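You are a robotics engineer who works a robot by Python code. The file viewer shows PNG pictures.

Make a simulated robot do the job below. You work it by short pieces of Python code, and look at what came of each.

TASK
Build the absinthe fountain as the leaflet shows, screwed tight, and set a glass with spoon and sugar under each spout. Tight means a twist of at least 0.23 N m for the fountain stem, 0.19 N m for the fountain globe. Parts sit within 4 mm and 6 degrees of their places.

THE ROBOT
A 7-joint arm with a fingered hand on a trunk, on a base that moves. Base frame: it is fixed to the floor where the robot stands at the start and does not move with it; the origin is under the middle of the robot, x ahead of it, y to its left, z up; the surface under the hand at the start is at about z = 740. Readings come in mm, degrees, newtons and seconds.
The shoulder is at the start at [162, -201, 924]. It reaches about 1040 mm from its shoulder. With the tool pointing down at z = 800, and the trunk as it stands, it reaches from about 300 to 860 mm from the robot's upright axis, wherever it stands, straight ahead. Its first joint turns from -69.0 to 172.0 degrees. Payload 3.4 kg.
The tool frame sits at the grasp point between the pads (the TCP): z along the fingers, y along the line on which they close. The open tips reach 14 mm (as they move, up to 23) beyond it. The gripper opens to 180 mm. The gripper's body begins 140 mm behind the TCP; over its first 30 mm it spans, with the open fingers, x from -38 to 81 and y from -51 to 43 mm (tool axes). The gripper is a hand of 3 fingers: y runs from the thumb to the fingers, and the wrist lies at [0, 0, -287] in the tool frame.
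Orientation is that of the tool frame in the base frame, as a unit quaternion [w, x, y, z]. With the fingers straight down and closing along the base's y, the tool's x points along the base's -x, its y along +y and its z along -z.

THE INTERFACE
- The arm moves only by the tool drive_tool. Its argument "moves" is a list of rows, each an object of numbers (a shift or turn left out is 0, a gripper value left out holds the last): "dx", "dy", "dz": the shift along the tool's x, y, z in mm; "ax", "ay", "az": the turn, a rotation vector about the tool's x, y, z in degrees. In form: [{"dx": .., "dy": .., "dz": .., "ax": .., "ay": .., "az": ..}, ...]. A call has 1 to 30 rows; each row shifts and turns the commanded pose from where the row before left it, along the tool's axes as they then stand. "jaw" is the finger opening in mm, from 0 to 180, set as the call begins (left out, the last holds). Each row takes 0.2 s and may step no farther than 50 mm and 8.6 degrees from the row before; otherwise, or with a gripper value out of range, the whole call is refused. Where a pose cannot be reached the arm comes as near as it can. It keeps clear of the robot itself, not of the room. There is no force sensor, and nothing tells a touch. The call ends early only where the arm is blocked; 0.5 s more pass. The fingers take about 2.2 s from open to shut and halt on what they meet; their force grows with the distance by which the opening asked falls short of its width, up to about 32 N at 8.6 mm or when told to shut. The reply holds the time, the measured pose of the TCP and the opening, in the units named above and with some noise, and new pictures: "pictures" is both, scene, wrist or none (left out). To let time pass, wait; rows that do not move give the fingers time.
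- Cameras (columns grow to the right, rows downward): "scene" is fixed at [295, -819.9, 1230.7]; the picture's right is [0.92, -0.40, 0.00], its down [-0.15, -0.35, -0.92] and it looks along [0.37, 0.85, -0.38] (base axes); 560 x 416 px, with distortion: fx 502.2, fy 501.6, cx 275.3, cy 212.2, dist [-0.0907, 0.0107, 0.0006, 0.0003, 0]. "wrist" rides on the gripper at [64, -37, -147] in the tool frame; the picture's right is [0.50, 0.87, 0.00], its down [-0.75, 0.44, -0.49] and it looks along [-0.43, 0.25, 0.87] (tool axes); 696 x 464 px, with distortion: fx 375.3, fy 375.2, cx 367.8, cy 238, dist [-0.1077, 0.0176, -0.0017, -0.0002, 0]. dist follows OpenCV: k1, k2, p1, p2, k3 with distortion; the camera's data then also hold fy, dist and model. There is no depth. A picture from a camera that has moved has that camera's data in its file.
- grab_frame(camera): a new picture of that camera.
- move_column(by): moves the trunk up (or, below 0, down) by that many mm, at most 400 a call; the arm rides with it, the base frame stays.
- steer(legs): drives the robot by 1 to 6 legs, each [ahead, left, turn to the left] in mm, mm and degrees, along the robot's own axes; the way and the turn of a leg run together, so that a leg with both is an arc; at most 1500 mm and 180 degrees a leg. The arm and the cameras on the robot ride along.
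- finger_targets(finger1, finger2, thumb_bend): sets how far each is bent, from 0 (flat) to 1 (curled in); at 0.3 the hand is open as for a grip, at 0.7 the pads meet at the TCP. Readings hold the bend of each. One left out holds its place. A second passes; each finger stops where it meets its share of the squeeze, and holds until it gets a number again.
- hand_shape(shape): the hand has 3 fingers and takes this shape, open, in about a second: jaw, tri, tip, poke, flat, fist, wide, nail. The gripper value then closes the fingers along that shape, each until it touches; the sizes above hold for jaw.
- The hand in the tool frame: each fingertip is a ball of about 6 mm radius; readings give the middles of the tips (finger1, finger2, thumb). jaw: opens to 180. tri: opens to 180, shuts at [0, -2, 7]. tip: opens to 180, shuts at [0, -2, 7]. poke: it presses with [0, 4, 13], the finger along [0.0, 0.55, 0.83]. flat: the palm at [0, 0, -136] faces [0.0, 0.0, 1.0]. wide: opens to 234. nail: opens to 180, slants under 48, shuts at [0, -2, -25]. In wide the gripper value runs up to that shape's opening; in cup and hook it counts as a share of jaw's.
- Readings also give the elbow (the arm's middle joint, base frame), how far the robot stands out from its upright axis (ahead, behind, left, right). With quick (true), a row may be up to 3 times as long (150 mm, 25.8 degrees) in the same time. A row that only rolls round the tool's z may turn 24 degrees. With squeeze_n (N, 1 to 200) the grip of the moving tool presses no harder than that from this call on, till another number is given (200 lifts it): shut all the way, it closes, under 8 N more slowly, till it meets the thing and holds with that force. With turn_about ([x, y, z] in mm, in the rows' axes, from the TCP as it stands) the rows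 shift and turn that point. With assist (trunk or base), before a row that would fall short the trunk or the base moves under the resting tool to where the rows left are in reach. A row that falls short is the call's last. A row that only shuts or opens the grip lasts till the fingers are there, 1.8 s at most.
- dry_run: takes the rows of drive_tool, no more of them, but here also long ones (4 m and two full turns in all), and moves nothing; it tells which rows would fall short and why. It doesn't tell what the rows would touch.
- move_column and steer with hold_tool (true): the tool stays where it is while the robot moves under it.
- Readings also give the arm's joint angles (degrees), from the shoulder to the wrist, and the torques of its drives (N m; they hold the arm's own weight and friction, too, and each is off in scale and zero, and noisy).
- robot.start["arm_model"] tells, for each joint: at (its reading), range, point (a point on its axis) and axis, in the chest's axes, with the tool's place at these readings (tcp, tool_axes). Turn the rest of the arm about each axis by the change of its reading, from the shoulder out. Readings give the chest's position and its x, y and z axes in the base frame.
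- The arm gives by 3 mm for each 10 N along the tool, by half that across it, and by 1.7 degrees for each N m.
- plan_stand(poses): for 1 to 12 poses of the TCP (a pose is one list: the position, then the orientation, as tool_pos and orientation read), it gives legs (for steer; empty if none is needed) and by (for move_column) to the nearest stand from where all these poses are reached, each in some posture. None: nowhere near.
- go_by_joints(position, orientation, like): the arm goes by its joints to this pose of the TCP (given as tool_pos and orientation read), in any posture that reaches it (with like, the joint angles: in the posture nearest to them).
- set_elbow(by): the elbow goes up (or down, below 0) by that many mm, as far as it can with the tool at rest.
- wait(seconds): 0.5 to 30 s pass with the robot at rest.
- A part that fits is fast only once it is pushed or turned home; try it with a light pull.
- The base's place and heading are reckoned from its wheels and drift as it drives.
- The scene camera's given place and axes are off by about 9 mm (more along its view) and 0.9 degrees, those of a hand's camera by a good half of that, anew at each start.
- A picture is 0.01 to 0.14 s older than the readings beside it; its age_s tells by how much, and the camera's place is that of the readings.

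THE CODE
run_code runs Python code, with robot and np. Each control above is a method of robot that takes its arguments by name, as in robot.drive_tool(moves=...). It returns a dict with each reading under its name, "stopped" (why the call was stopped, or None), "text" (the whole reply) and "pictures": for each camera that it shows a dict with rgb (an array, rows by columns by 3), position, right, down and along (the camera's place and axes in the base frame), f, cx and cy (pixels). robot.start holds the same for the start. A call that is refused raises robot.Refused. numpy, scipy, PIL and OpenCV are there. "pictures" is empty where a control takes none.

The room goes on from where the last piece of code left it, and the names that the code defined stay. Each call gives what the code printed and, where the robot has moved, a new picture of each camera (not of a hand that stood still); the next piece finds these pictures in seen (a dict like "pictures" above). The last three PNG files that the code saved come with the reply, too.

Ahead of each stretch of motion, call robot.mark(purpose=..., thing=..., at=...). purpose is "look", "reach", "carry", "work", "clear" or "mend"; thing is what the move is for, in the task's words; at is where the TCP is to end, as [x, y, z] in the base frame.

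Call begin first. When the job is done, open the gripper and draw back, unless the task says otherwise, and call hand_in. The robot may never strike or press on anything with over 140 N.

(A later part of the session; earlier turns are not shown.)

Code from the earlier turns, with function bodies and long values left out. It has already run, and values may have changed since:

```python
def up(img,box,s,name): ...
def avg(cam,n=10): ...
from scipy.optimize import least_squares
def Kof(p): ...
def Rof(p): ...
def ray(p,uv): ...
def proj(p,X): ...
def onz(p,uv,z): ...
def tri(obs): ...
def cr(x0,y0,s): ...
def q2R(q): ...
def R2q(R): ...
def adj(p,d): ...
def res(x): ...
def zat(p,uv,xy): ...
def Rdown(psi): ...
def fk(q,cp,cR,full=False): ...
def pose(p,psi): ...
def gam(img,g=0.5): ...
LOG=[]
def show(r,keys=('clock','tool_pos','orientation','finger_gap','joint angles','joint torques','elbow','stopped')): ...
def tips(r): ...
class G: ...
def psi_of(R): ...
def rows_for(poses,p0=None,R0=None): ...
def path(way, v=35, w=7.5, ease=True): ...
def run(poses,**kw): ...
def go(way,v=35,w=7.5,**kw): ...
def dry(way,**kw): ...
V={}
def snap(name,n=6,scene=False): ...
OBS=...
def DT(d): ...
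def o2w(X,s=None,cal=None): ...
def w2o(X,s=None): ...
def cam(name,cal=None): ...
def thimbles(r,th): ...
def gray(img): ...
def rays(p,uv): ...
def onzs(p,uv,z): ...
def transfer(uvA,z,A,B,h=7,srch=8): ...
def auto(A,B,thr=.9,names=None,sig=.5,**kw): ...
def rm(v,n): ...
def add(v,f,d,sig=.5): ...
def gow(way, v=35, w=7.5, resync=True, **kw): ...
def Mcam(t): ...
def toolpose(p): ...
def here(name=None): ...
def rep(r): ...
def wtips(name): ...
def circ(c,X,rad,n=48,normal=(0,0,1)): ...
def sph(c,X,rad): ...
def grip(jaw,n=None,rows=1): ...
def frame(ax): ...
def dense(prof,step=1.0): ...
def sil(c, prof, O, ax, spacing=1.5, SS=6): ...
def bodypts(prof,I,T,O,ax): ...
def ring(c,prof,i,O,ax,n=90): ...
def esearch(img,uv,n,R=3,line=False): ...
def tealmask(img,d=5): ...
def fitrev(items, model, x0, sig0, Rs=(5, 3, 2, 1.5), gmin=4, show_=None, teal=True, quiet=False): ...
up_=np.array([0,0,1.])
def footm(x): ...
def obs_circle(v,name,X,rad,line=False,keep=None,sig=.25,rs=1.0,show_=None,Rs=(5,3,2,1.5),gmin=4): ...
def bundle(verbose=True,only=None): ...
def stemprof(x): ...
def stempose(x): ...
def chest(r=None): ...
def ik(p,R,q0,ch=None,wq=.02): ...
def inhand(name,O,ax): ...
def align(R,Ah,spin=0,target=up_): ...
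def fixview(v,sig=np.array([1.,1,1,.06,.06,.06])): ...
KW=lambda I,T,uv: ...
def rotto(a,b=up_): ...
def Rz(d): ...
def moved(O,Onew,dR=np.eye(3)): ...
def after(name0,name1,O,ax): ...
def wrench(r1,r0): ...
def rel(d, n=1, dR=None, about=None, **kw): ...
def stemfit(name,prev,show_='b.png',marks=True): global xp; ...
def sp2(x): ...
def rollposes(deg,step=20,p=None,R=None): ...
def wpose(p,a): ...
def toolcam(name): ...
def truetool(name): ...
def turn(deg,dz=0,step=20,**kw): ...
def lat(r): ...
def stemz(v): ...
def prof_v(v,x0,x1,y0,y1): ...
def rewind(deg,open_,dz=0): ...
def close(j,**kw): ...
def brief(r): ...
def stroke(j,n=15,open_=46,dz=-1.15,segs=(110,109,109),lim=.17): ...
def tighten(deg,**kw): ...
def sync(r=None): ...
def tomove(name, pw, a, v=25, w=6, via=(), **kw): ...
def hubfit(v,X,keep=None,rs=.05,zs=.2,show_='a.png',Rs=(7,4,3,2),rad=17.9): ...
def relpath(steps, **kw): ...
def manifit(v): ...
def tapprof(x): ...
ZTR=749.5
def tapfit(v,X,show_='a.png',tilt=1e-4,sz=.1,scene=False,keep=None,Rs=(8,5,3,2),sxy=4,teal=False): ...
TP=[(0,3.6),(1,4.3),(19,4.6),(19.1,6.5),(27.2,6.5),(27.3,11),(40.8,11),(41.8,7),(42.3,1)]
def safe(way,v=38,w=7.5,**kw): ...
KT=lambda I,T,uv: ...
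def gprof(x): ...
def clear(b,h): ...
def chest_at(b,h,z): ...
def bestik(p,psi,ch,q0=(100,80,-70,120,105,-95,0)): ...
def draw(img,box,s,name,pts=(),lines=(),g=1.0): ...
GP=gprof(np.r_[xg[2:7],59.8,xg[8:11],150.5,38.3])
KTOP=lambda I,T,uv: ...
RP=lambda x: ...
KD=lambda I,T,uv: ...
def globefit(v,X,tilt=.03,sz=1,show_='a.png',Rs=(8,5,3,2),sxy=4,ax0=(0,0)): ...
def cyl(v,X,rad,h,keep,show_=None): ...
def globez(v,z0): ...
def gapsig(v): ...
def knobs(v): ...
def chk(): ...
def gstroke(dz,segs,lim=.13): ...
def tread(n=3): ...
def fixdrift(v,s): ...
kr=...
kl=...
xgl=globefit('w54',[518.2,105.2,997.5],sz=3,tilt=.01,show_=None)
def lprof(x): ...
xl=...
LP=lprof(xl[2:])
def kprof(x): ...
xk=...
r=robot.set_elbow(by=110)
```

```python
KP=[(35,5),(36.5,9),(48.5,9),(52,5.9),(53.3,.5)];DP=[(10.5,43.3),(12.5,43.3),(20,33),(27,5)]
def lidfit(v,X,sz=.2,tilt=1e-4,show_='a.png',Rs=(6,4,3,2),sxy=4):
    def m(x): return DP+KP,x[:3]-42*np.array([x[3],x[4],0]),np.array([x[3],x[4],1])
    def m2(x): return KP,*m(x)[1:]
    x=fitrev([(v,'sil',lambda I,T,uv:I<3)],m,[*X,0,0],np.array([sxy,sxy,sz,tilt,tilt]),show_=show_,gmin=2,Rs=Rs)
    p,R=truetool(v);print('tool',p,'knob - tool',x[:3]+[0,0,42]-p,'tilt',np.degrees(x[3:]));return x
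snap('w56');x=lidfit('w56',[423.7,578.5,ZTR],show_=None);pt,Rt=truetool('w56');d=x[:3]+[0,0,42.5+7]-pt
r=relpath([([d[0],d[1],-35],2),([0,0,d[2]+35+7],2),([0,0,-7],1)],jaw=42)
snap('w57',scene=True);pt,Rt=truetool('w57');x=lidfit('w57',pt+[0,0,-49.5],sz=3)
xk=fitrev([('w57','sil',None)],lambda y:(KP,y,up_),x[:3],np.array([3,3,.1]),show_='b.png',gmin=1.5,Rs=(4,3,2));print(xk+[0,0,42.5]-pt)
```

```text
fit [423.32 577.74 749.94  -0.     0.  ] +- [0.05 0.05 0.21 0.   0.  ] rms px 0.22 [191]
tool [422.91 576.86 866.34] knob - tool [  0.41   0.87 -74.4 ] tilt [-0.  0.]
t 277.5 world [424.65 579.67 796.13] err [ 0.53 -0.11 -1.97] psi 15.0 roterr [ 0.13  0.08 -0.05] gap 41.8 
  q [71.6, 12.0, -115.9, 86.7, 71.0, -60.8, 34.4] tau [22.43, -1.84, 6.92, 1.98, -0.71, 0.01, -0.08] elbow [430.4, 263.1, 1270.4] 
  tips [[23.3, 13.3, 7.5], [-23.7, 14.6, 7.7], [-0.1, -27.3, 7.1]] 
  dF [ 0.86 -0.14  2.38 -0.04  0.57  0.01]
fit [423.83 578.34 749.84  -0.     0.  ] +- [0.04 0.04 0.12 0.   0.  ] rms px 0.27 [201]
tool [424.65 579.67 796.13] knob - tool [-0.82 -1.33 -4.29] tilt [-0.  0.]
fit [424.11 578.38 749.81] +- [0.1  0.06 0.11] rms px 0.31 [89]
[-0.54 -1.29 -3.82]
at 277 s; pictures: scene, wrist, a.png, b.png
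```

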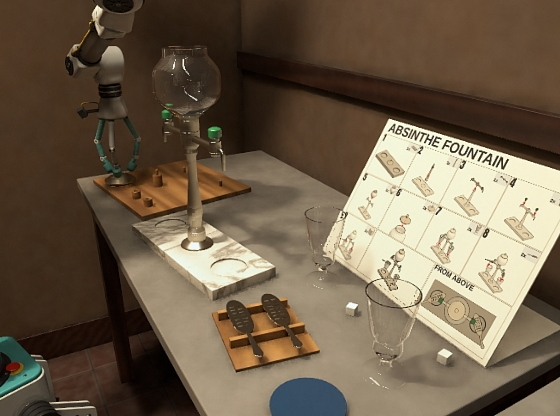

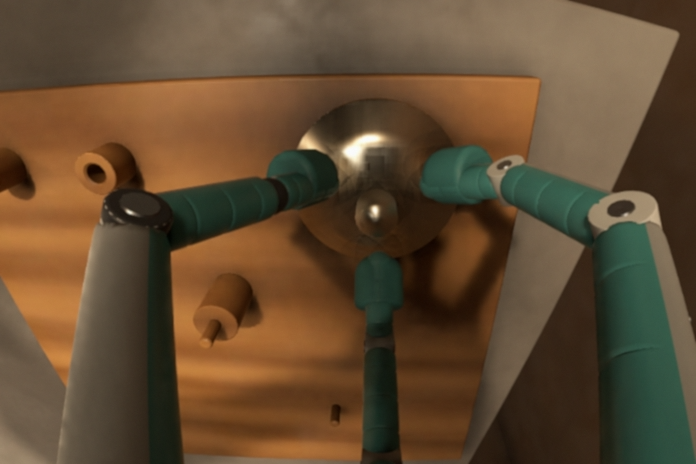

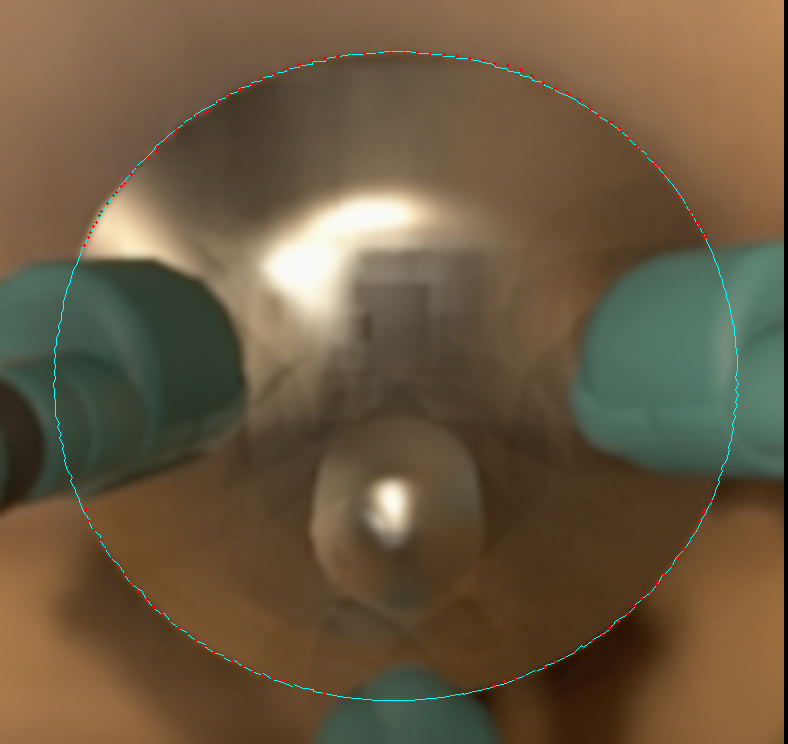

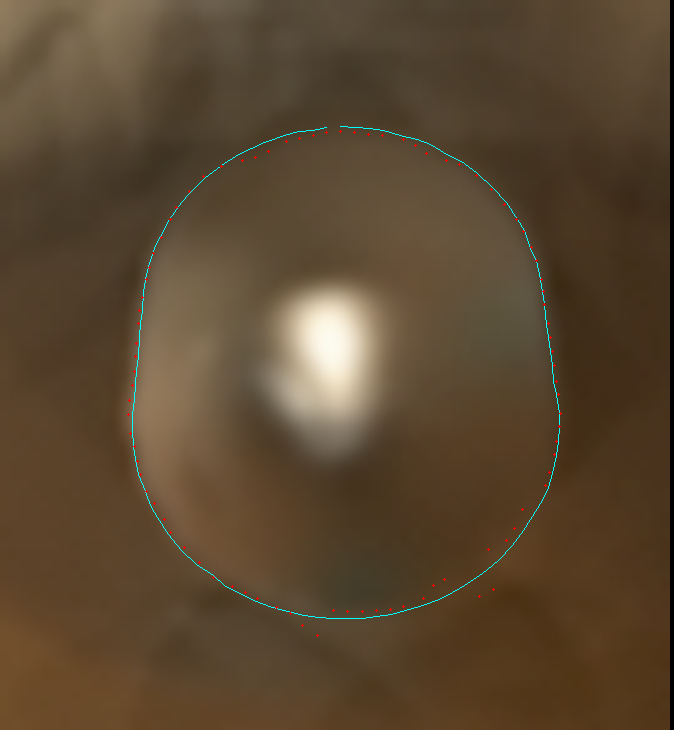

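```python
r=relpath([([-.7,-1.3,2.5],1)],jaw=32)
r=close(6,squeeze_n=7);brief(r)
robot.mark(purpose='carry',thing='lid',at=[519,105,1187])
r=relpath([([0,0,10],2),([0,0,30],2)]);brief(r)
snap('w58',scene=True);pt,Rt=truetool('w58');x=lidfit('w58',pt+[0,0,-48.8],sz=2,tilt=.03)
draw(V['s_w58'][0]['rgb'],(90,130,150,195),12,'b.png',g=.6);
```

```text
t 278.2 world [424.04 580.04 799.14] err [ 0.64  1.56 -1.46] psi 14.8 roterr [ 0.09 -0.09 -0.2 ] gap 32.1 
  q [71.7, 12.2, -115.9, 87.2, 70.8, -60.9, 34.7] tau [23.33, -1.33, 7.78, 1.56, -0.58, -0.08, -0.15] elbow [433.6, 260.5, 1273.0] 
  tips [[18.5, 11.3, 7.8], [-19.5, 10.7, 7.3], [-0.4, -22.5, 6.9]] 
  dF [-1.79 -0.39 -1.8   0.29 -0.76 -0.06]
t 279.3 q7 34.7 tau7 -0.11 gap 17.5 rad [12.7 12.5 13.6] lat [ 1.3  0.  -0.2] tipz [7.1 6.3 6. ] pos [426.8, 580.1, 799.4] 
t 280.6 world [422.69 578.44 839.8 ] err [-0.72 -0.03 -0.8 ] psi 15.0 roterr [ 0.03 -0.02  0.02] gap 17.6 
  q [75.0, 14.4, -113.8, 92.6, 72.1, -64.2, 36.0] tau [24.21, -1.57, 8.76, 2.17, -0.67, -0.1, -0.1] elbow [443.0, 249.6, 1292.9] 
  tips [[10.3, 7.5, 7.1], [-10.8, 6.2, 6.3], [-0.2, -13.6, 6.0]] 
  dF [-0.98 -1.76 -0.78  0.55 -0.34  0.02]
t 280.6 q7 36.0 tau7 -0.1 gap 17.6 rad [12.7 12.5 13.6] lat [ 1.3  0.  -0.2] tipz [7.1 6.3 6. ] pos [426.5, 580.5, 840.0] 
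fit [423.33 577.87 792.07   0.     0.  ] +- [0.16 0.18 0.22 0.01 0.01] rms px 0.31 [209]
tool [422.69 578.44 839.8 ] knob - tool [ 0.64 -0.56 -5.73] tilt [0.04 0.25]
at 281 s; pictures: scene, wrist, a.png, b.png
```

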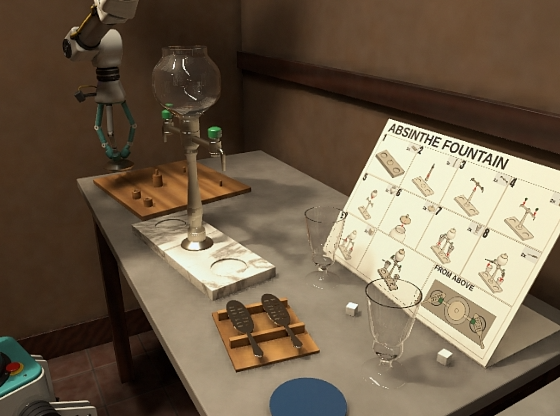

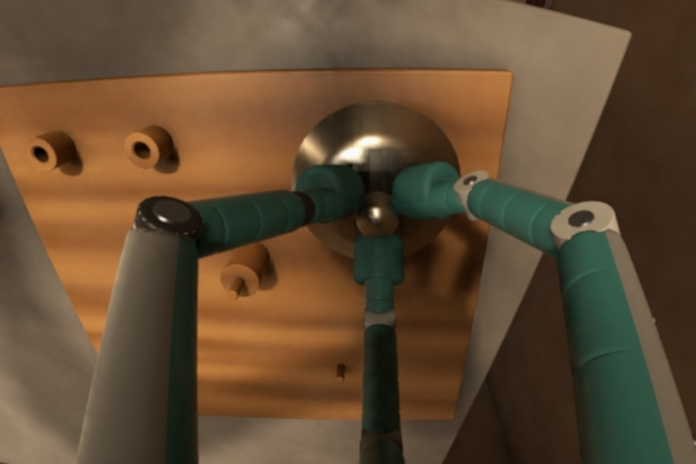

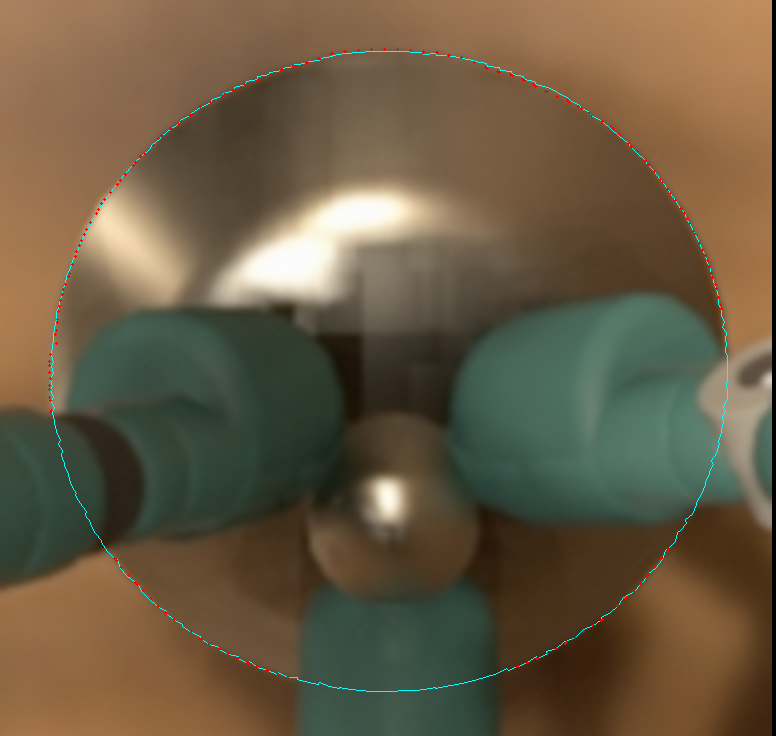

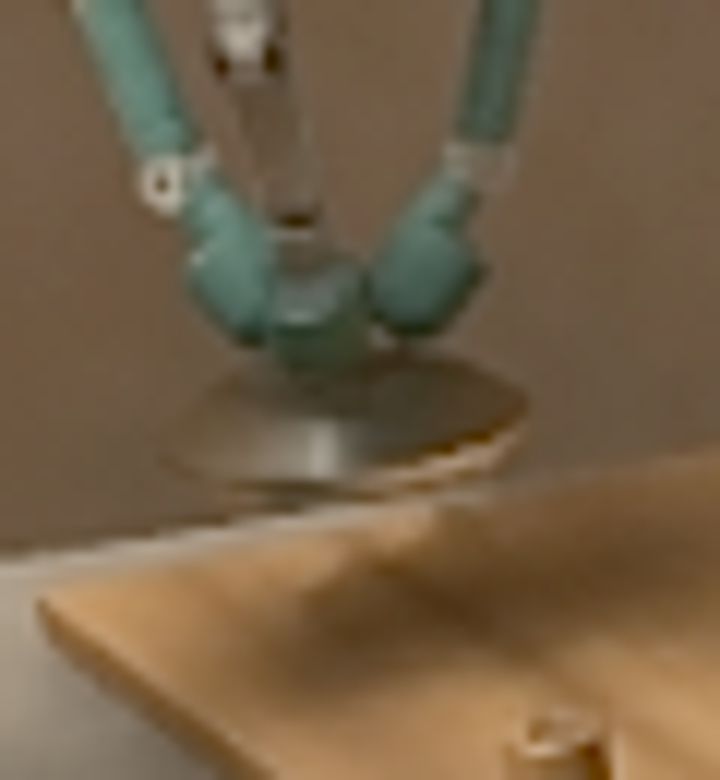

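```python
r=safe([((430,550,950),15),((465,360,1170),15),((505,200,1218),15),((518.3,105.6,1209),15)],v=36)
if r:
    snap('w59',n=8,scene=True);c=cam('w59')
    draw(c['rgb'],(230,0,540,300),4,'a.png',pts=proj(c,list(G.L.values())),g=.8);
    draw(V['s_w59'][0]['rgb'],(145,0,225,70),12,'b.png',g=.6);
```

```text
t 285.1 world [ 521.24  105.07 1208.37] err [ 2.93 -0.55 -0.63] psi 14.8 roterr [ 0.07  0.16 -0.17] gap 17.6 
  q [111.5, 87.1, -95.1, 128.0, 100.8, -102.3, -7.6] tau [9.7, -5.75, 8.63, -0.41, -0.88, -0.11, -0.03] elbow [292.8, -166.9, 1421.1] 
  tips [[10.6, 6.6, 7.2], [-10.8, 6.2, 6.3], [-0.2, -13.6, 6.0]]
at 285 s; pictures: scene, wrist, a.png, b.png
```

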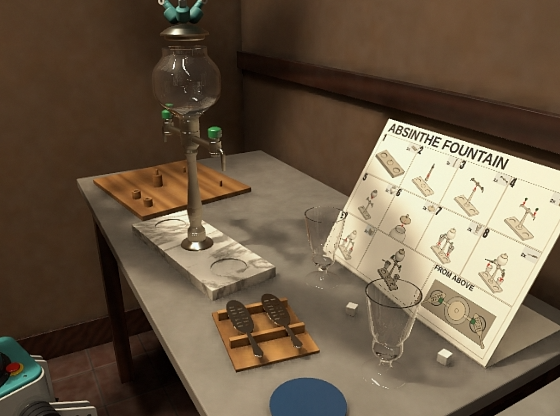

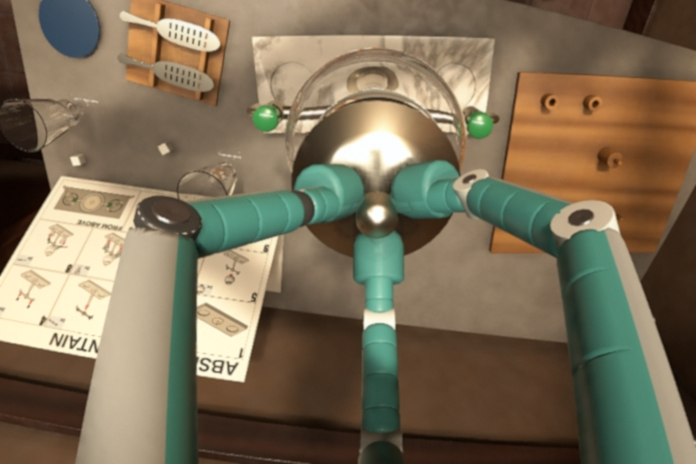

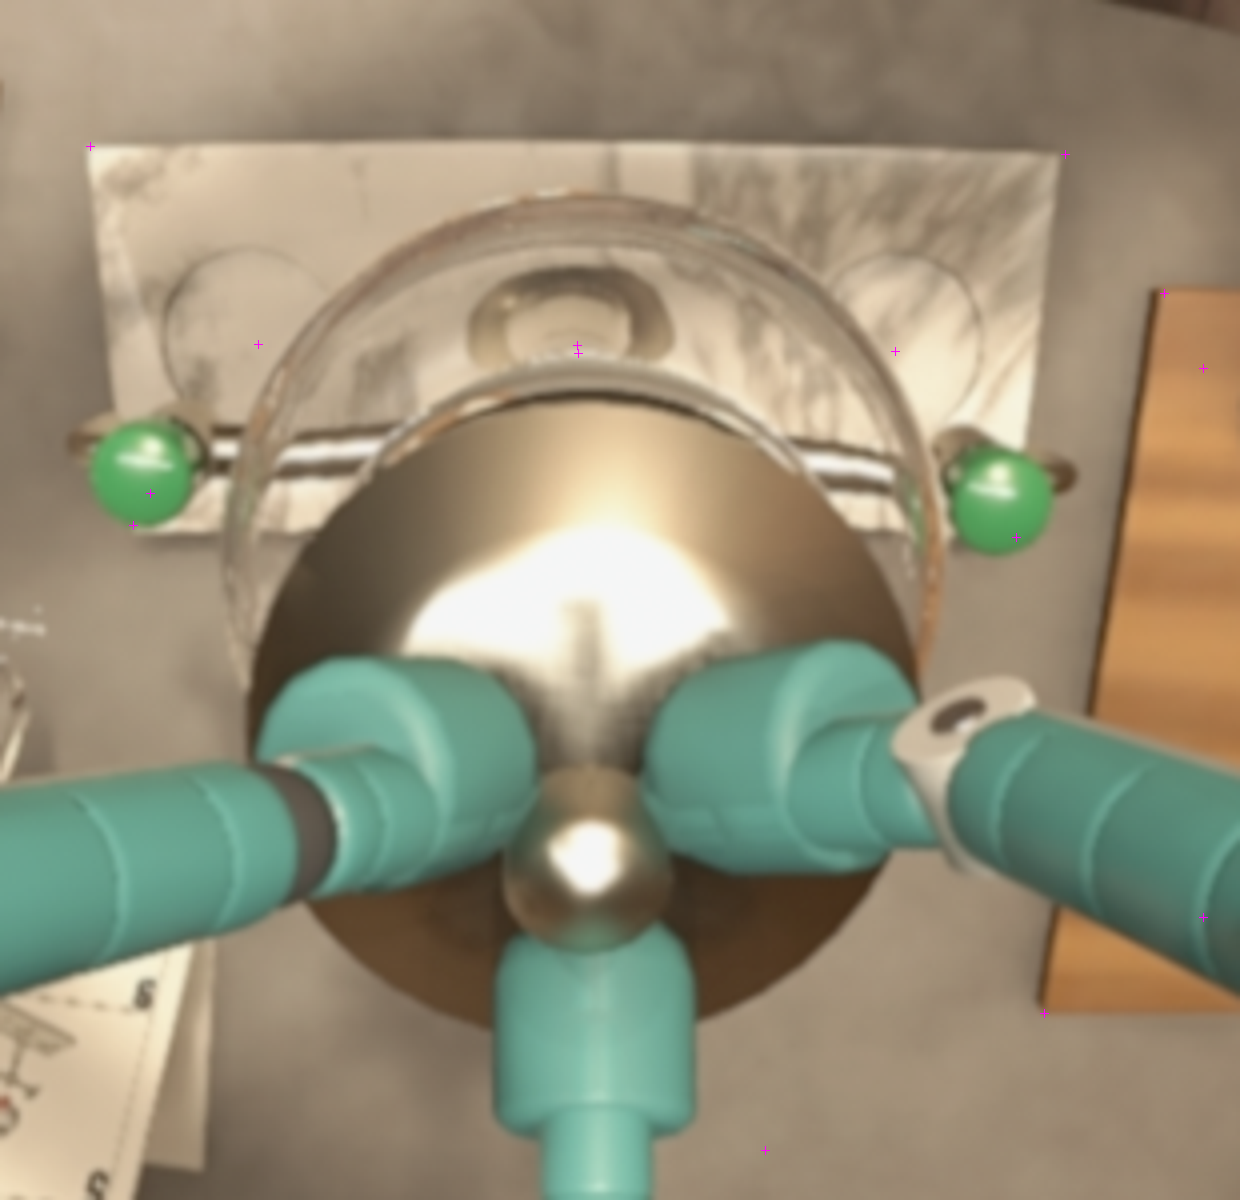

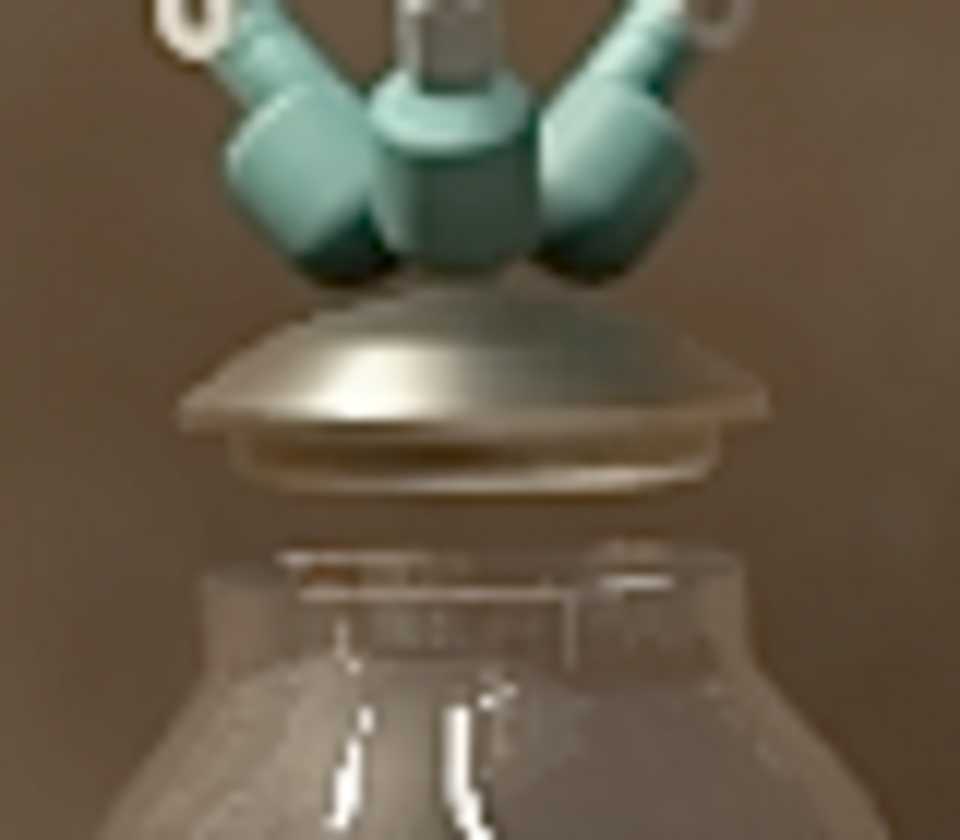

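```python
add('w59',cr(230,0,4),{'marb_nr':(87,147),'marb_nl':(1061,153),'tray_nr':(1160,293),'tray_fr':(1045,1013)},.5);fixview('w59')
pt,Rt=truetool('w59');x=lidfit('w59',pt+[0,0,-47.7],sz=1,tilt=.02,show_=None)
xb=fitrev([('w59','sil',lambda I,T,uv:uv[:,1]<160)],lambda y:(GP,y,up_),[519,105.3,997],np.array([3,3,.2]),Rs=(4,3,2),gmin=3,show_='a.png')
xb0=fitrev([('w54','sil',lambda I,T,uv:uv[:,1]<160)],lambda y:(GP,y,up_),[519,105.3,997],np.array([3,3,.2]),Rs=(4,3,2),gmin=3)
print('mouth',xgl[:2]+(xb-xb0)[:2])
```

```text
w59 view fix [ 0.81  0.04 -0.12  0.01  0.01  0.05] res [ 0.2 -0.4  0.6  0.5  0.5 -0.2 -1.3  0.1]
fit [ 521.41  105.25 1160.24   -0.      0.01] +- [0.13 0.16 0.2  0.   0.  ] rms px 0.65 [199]
tool [ 520.98  105.88 1208.49] knob - tool [ 0.43 -0.63 -6.25] tilt [-0.18  0.29]
fit [517.57 104.26 997.49] +- [0.05 0.05 0.37] rms px 0.65 [198]
fit [517.42 104.53 998.56] +- [0.06 0.06 0.4 ] rms px 0.88 [195]
mouth [520.21 105.39]
at 285 s; pictures: a.png
```

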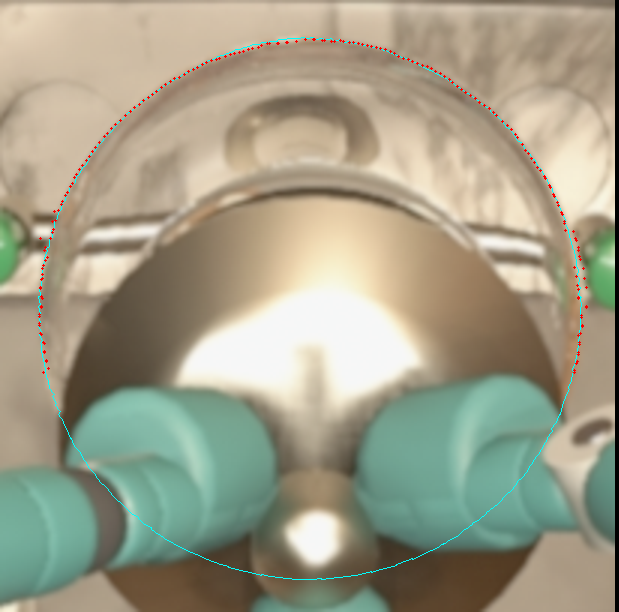

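```python
r=relpath([([-1.4,.2,-8],2),([0,0,-16.5],5)])
snap('w60',scene=True);pt,Rt=truetool('w60');x=lidfit('w60',pt+[0,0,-47.7],sz=1,tilt=.02,show_=None)
draw(V['s_w60'][0]['rgb'],(145,0,225,70),10,'b.png',g=.6);
```

```text
t 286.7 world [ 518.    106.99 1185.53] err [1.11 1.18 1.03] psi 14.9 roterr [ 0.02 -0.04 -0.06] gap 18.0 
  q [108.9, 88.1, -96.3, 129.5, 98.2, -99.4, -7.5] tau [6.62, -5.04, 6.02, 0.28, -0.02, -0.11, -0.14] elbow [285.0, -172.8, 1414.2] 
  tips [[10.4, 5.8, 5.3], [-11.0, 6.5, 5.2], [-0.2, -13.6, 6.0]] 
  dF [ 1.54  0.19  7.21 -0.21  0.1  -0.11]
fit [ 517.9   106.24 1137.87   -0.03    0.  ] +- [0.16 0.2  0.21 0.01 0.01] rms px 0.53 [199]
tool [ 518.    106.99 1185.53] knob - tool [-0.1  -0.74 -5.66] tilt [-1.62  0.06]
at 287 s; pictures: scene, wrist, b.png
```

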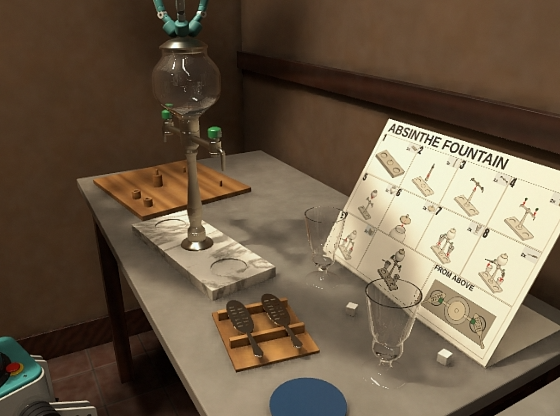

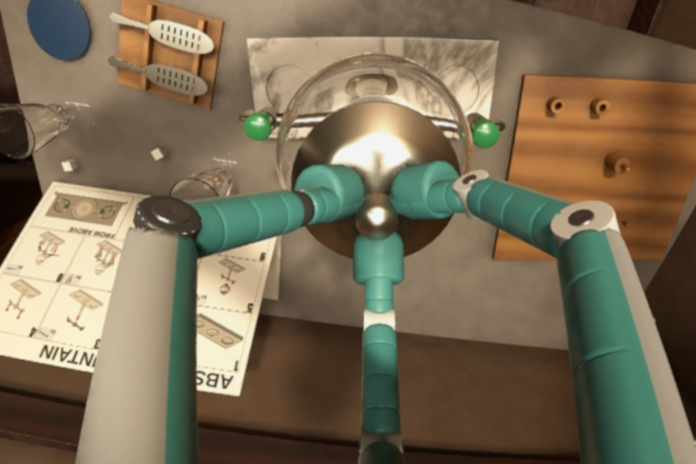

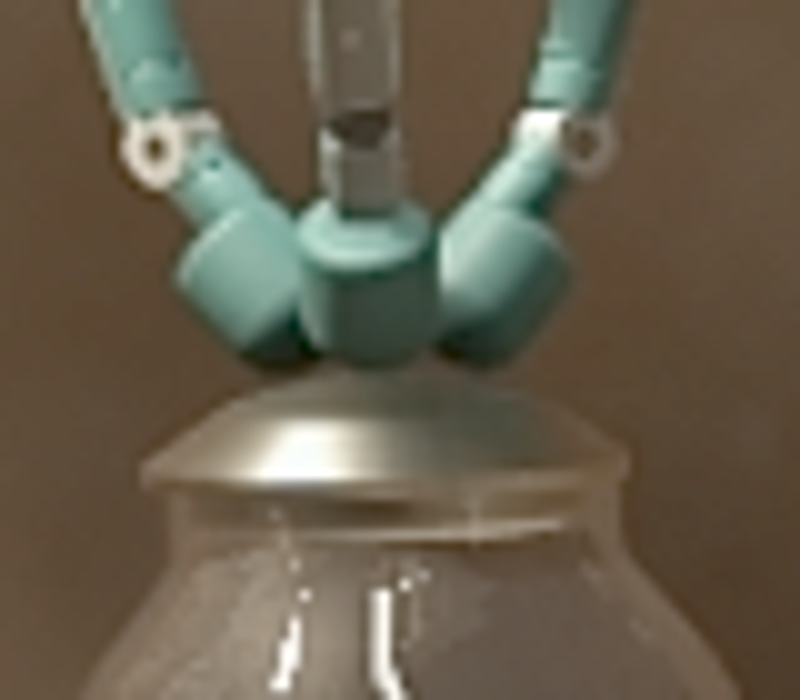

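```python
robot.mark(purpose='clear',thing='lid',at=[518,105,1225])
r=close(60,squeeze_n=200);brief(r)
r=relpath([([0,0,38],2)])
snap('w61',n=10,scene=True)
# leaflet plane from its corners
LF={}
lw=cr(0,0,1)
draw(V['w34'][0]['rgb'],(0,195,345,464),4,'a.png',g=1.4)
draw(V['w37'][0]['rgb'],(0,215,140,320),10,'b.png',g=1.2);
```

```text
t 288.1 q7 -7.5 tau7 -0.04 gap 59.2 rad [35.6 35.6 36.1] lat [-0.3 -0.8 -0.4] tipz [7.  7.5 7.6] pos [517.1, 106.9, 1182.9] 
t 289.2 world [ 518.5   107.46 1219.87] err [ 1.62  1.65 -2.63] psi 14.9 roterr [ 0.12  0.04 -0.1 ] gap 59.3 
  q [110.9, 86.8, -92.5, 128.1, 102.2, -103.8, -6.9] tau [10.1, -6.54, 8.36, -0.68, -0.64, -0.12, -0.09] elbow [288.1, -168.0, 1421.2] 
  tips [[31.0, 17.6, 7.0], [-30.4, 18.5, 7.5], [-0.4, -36.1, 7.6]] 
  dF [-1.69 -0.69 -0.63  0.26 -0.63 -0.05]
at 289 s; pictures: scene, wrist, a.png, b.png
```

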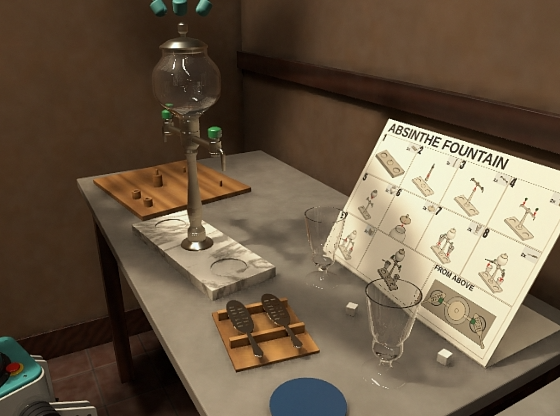

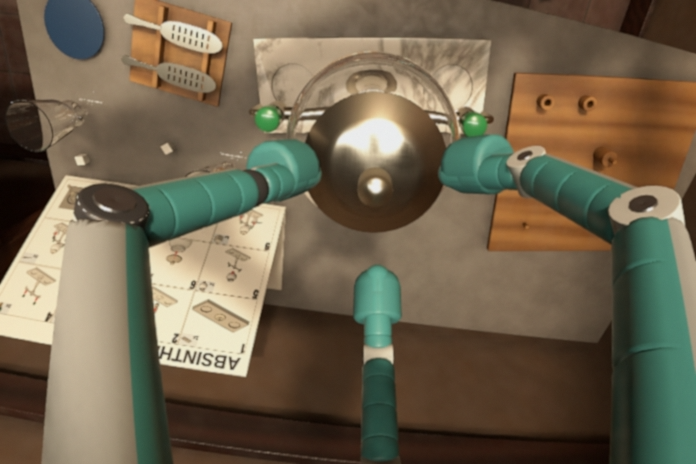

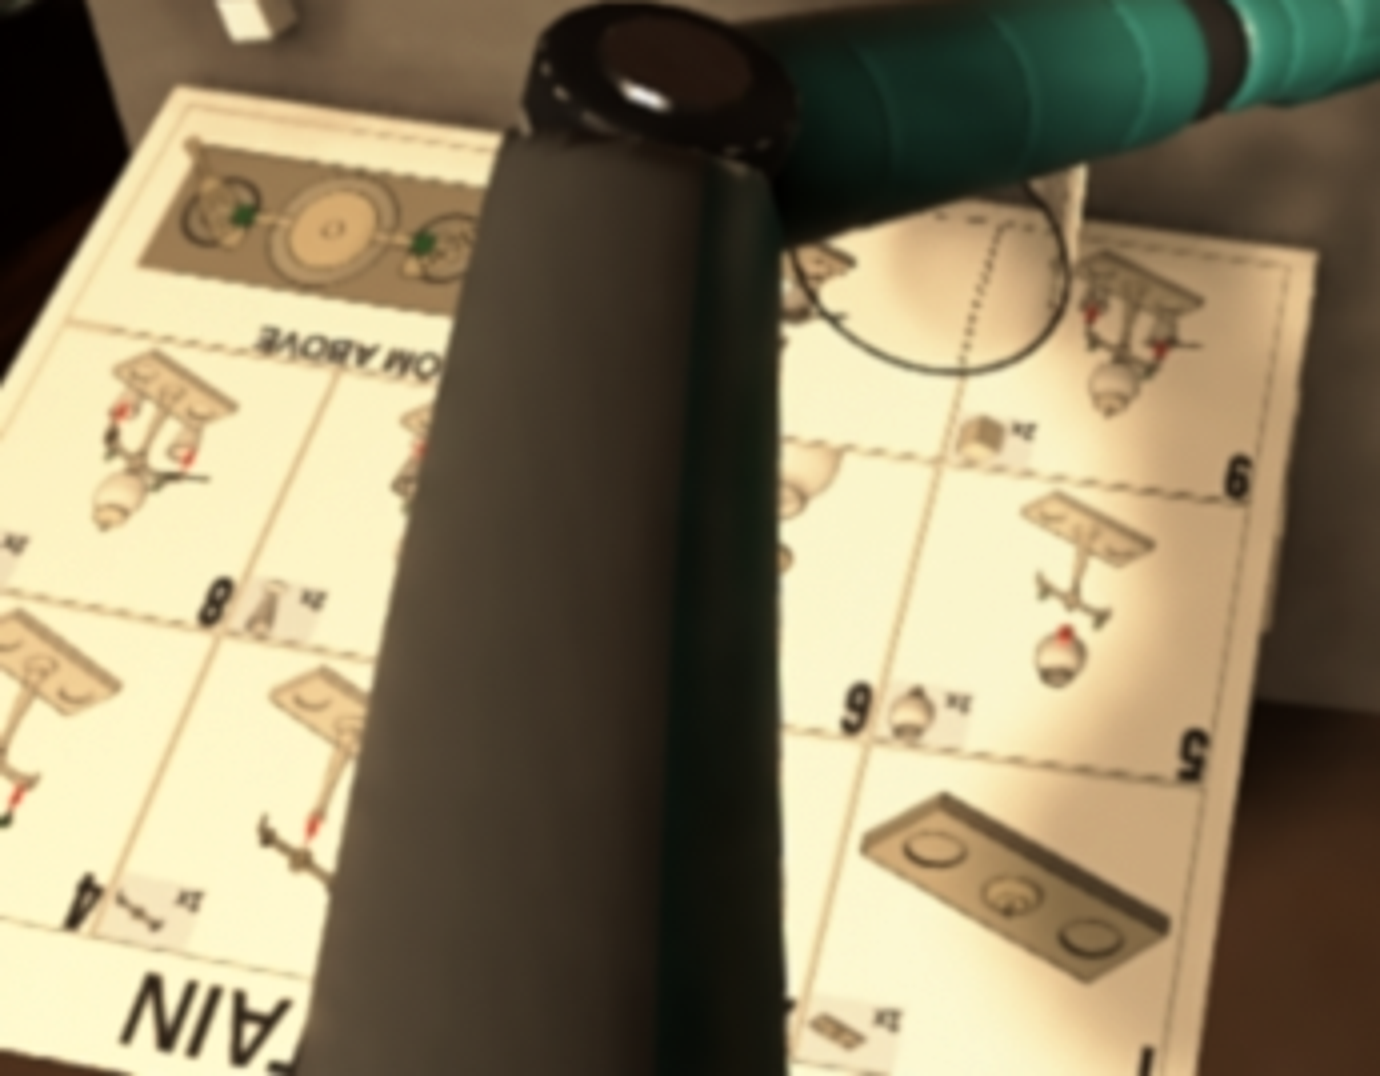

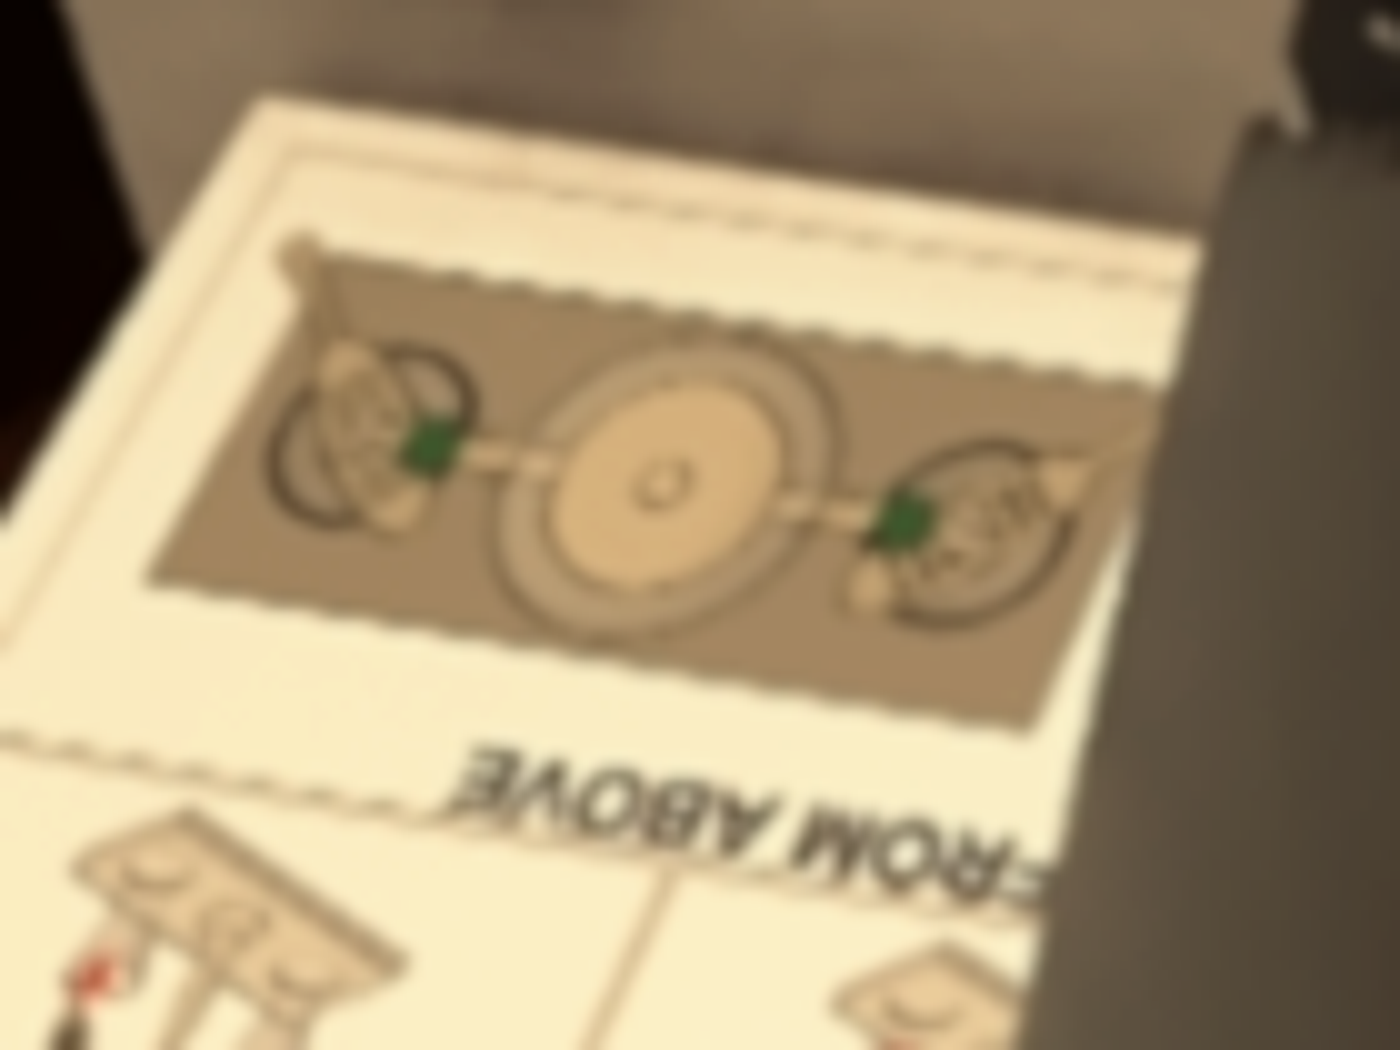

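```python
from PIL import Image
snap('w62',8)
import cv2
im=V['s_w62'][0]['rgb']
Image.fromarray(cv2.resize(np.clip(im,0,255).astype(np.uint8),None,fx=2.5,fy=2.5,interpolation=cv2.INTER_CUBIC)).save('a.png')
im=V['w62'][0]['rgb']
Image.fromarray(cv2.resize(np.clip(im,0,255).astype(np.uint8),None,fx=2,fy=2,interpolation=cv2.INTER_CUBIC)).save('b.png')
print(G.r['text'])
```

```text
Traceback (most recent call last):
  File "code112", line 4, in <module>
    im=V['s_w62'][0]['rgb']
       ~^^^^^^^^^
KeyError: 's_w62'
at 289 s; pictures: none, as the robot has not moved
```

```python
snap('w62',12,True)
im=V['s_w62'][0]['rgb']
Image.fromarray(cv2.resize(np.clip(im,0,255).astype(np.uint8),None,fx=2.5,fy=2.5,interpolation=cv2.INTER_CUBIC)).save('a.png')
im=V['w62'][0]['rgb']
Image.fromarray(cv2.resize(np.clip(im,0,255).astype(np.uint8),None,fx=2,fy=2,interpolation=cv2.INTER_CUBIC)).save('b.png')
print(G.r['text'])
```

```text
clock: 289.2
tool_pos: [517.0, 107.3, 1222.0]
orientation: [-0.001, 0.134, 0.991, 0.0]
finger_gap: 59.3
shape: jaw
bend: [0.57, 0.57, 0.57]
fingertips: [[31.0, 17.6, 7.0], [-30.4, 18.5, 7.5], [-0.4, -36.1, 7.6]]
joint angles: [110.9, 86.8, -92.5, 128.1, 102.2, -103.8, -6.9]
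joint torques: [10.1, -6.54, 8.36, -0.68, -0.64, -0.12, -0.09]
elbow: [288.1, -168.0, 1421.2]
joints allow a turn about the tool's z of: [180.0, -160.0]
trunk travel left (down, up): [-511.0, 31.0]
robot x, y, heading: [-20.3, 330.9, 25.4]
stands out: [469.0, 273.0, 271.0, 664.0]
chest position: [-14.7, 325.7, 1402.6]
chest axes: [[0.9061, 0.423, -0.0023], [-0.423, 0.9061, 0.0058], [0.0046, -0.0043, 1.0]]
at 289 s; pictures: a.png, b.png
```

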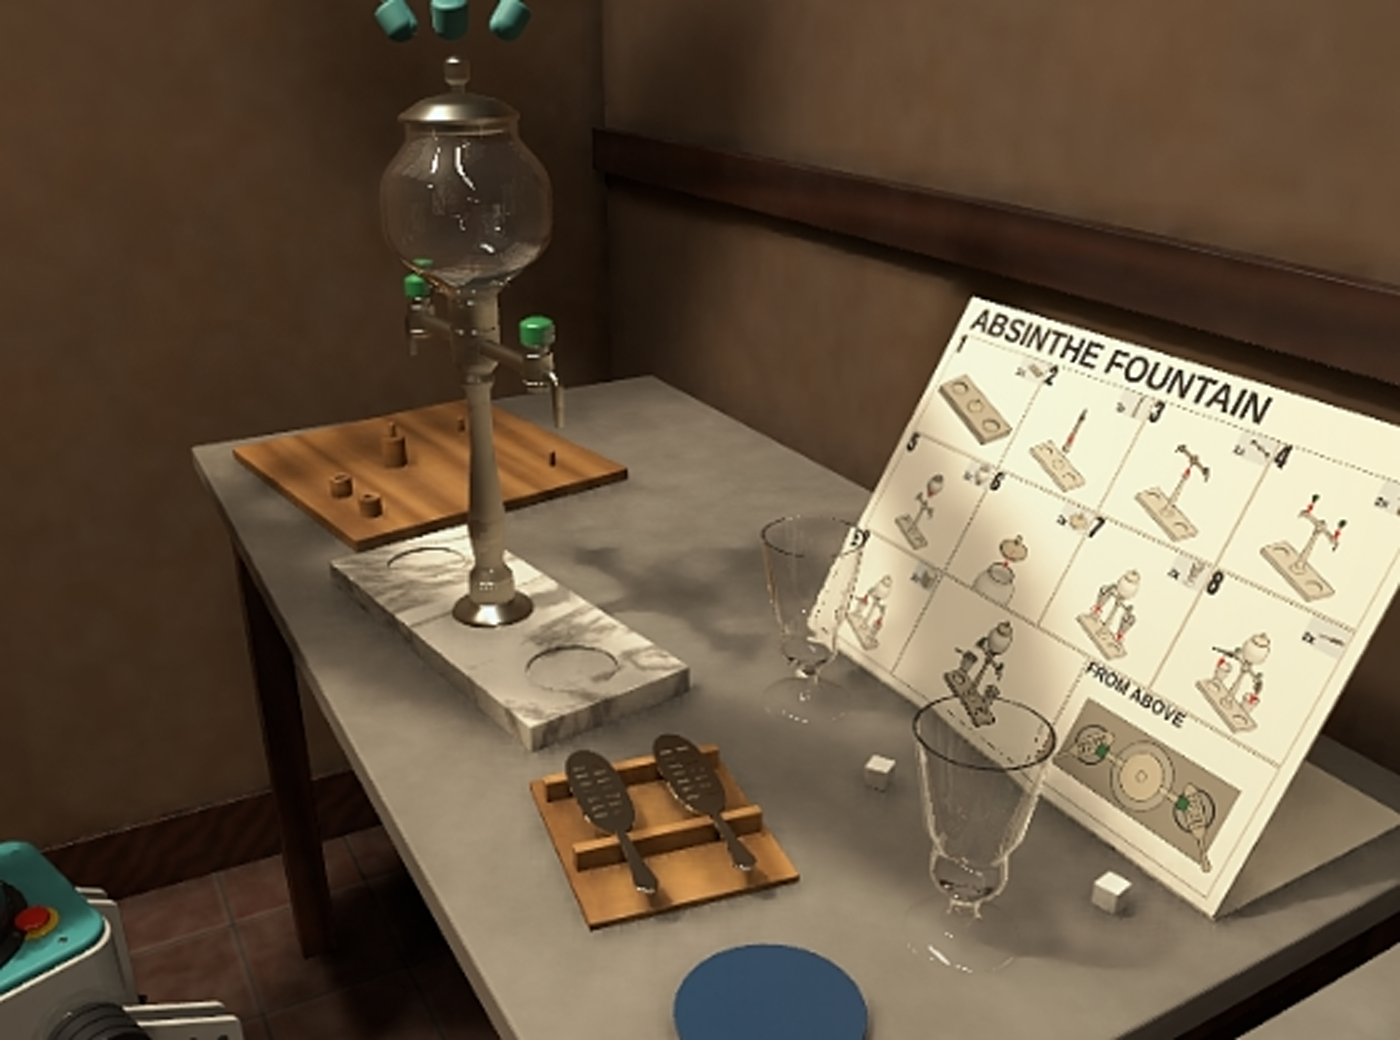

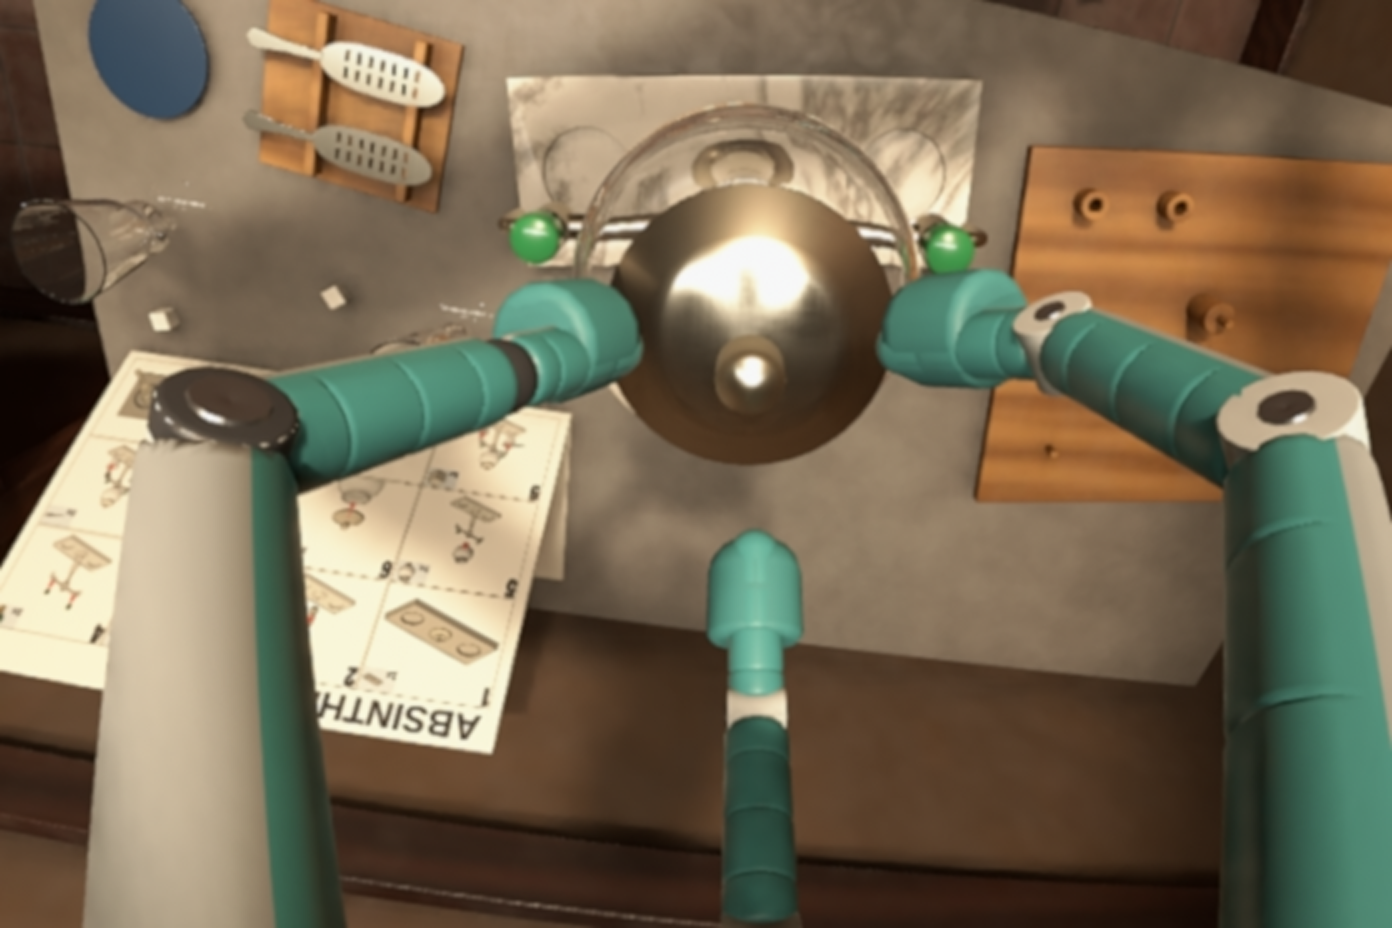

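```python
def sheet(X,rad,file,names=None,sz=260,cols=6,g=.7,minpx=0):
    ims=[]
    for v in names or [k for k in V if k[0]=='w']:
        c=cam(v);d=(np.array(X)-c['position'])
        z=d@c['along']
        if z<50 or z/np.linalg.norm(d)<.6: continue
        uv=proj(c,X)[0];H,W=c['rgb'].shape[:2]
        if not(0<uv[0]<W and 0<uv[1]<H): continue
        h=int(rad*c['f']/z)
        if h<minpx: continue
        im=np.array(Image.fromarray(gam(c['rgb'],g)).crop((int(uv[0])-h,int(uv[1])-h,int(uv[0])+h,int(uv[1])+h)).resize((sz,sz),Image.BICUBIC))
        cv2.putText(im,'%s %d'%(v,z),(3,14),0,.5,(255,255,0),1);ims.append(im)
    while len(ims)%cols: ims.append(np.zeros((sz,sz,3),np.uint8))
    Image.fromarray(np.vstack([np.hstack(ims[i:i+cols]) for i in range(0,len(ims),cols)])).save(file)
sheet([700,-104,810],110,'a.png')
sheet([657,-365,810],110,'b.png')
sheet([535,-210,765],120,'c.png')
```

```text
at 289 s; pictures: a.png, b.png, c.png
```

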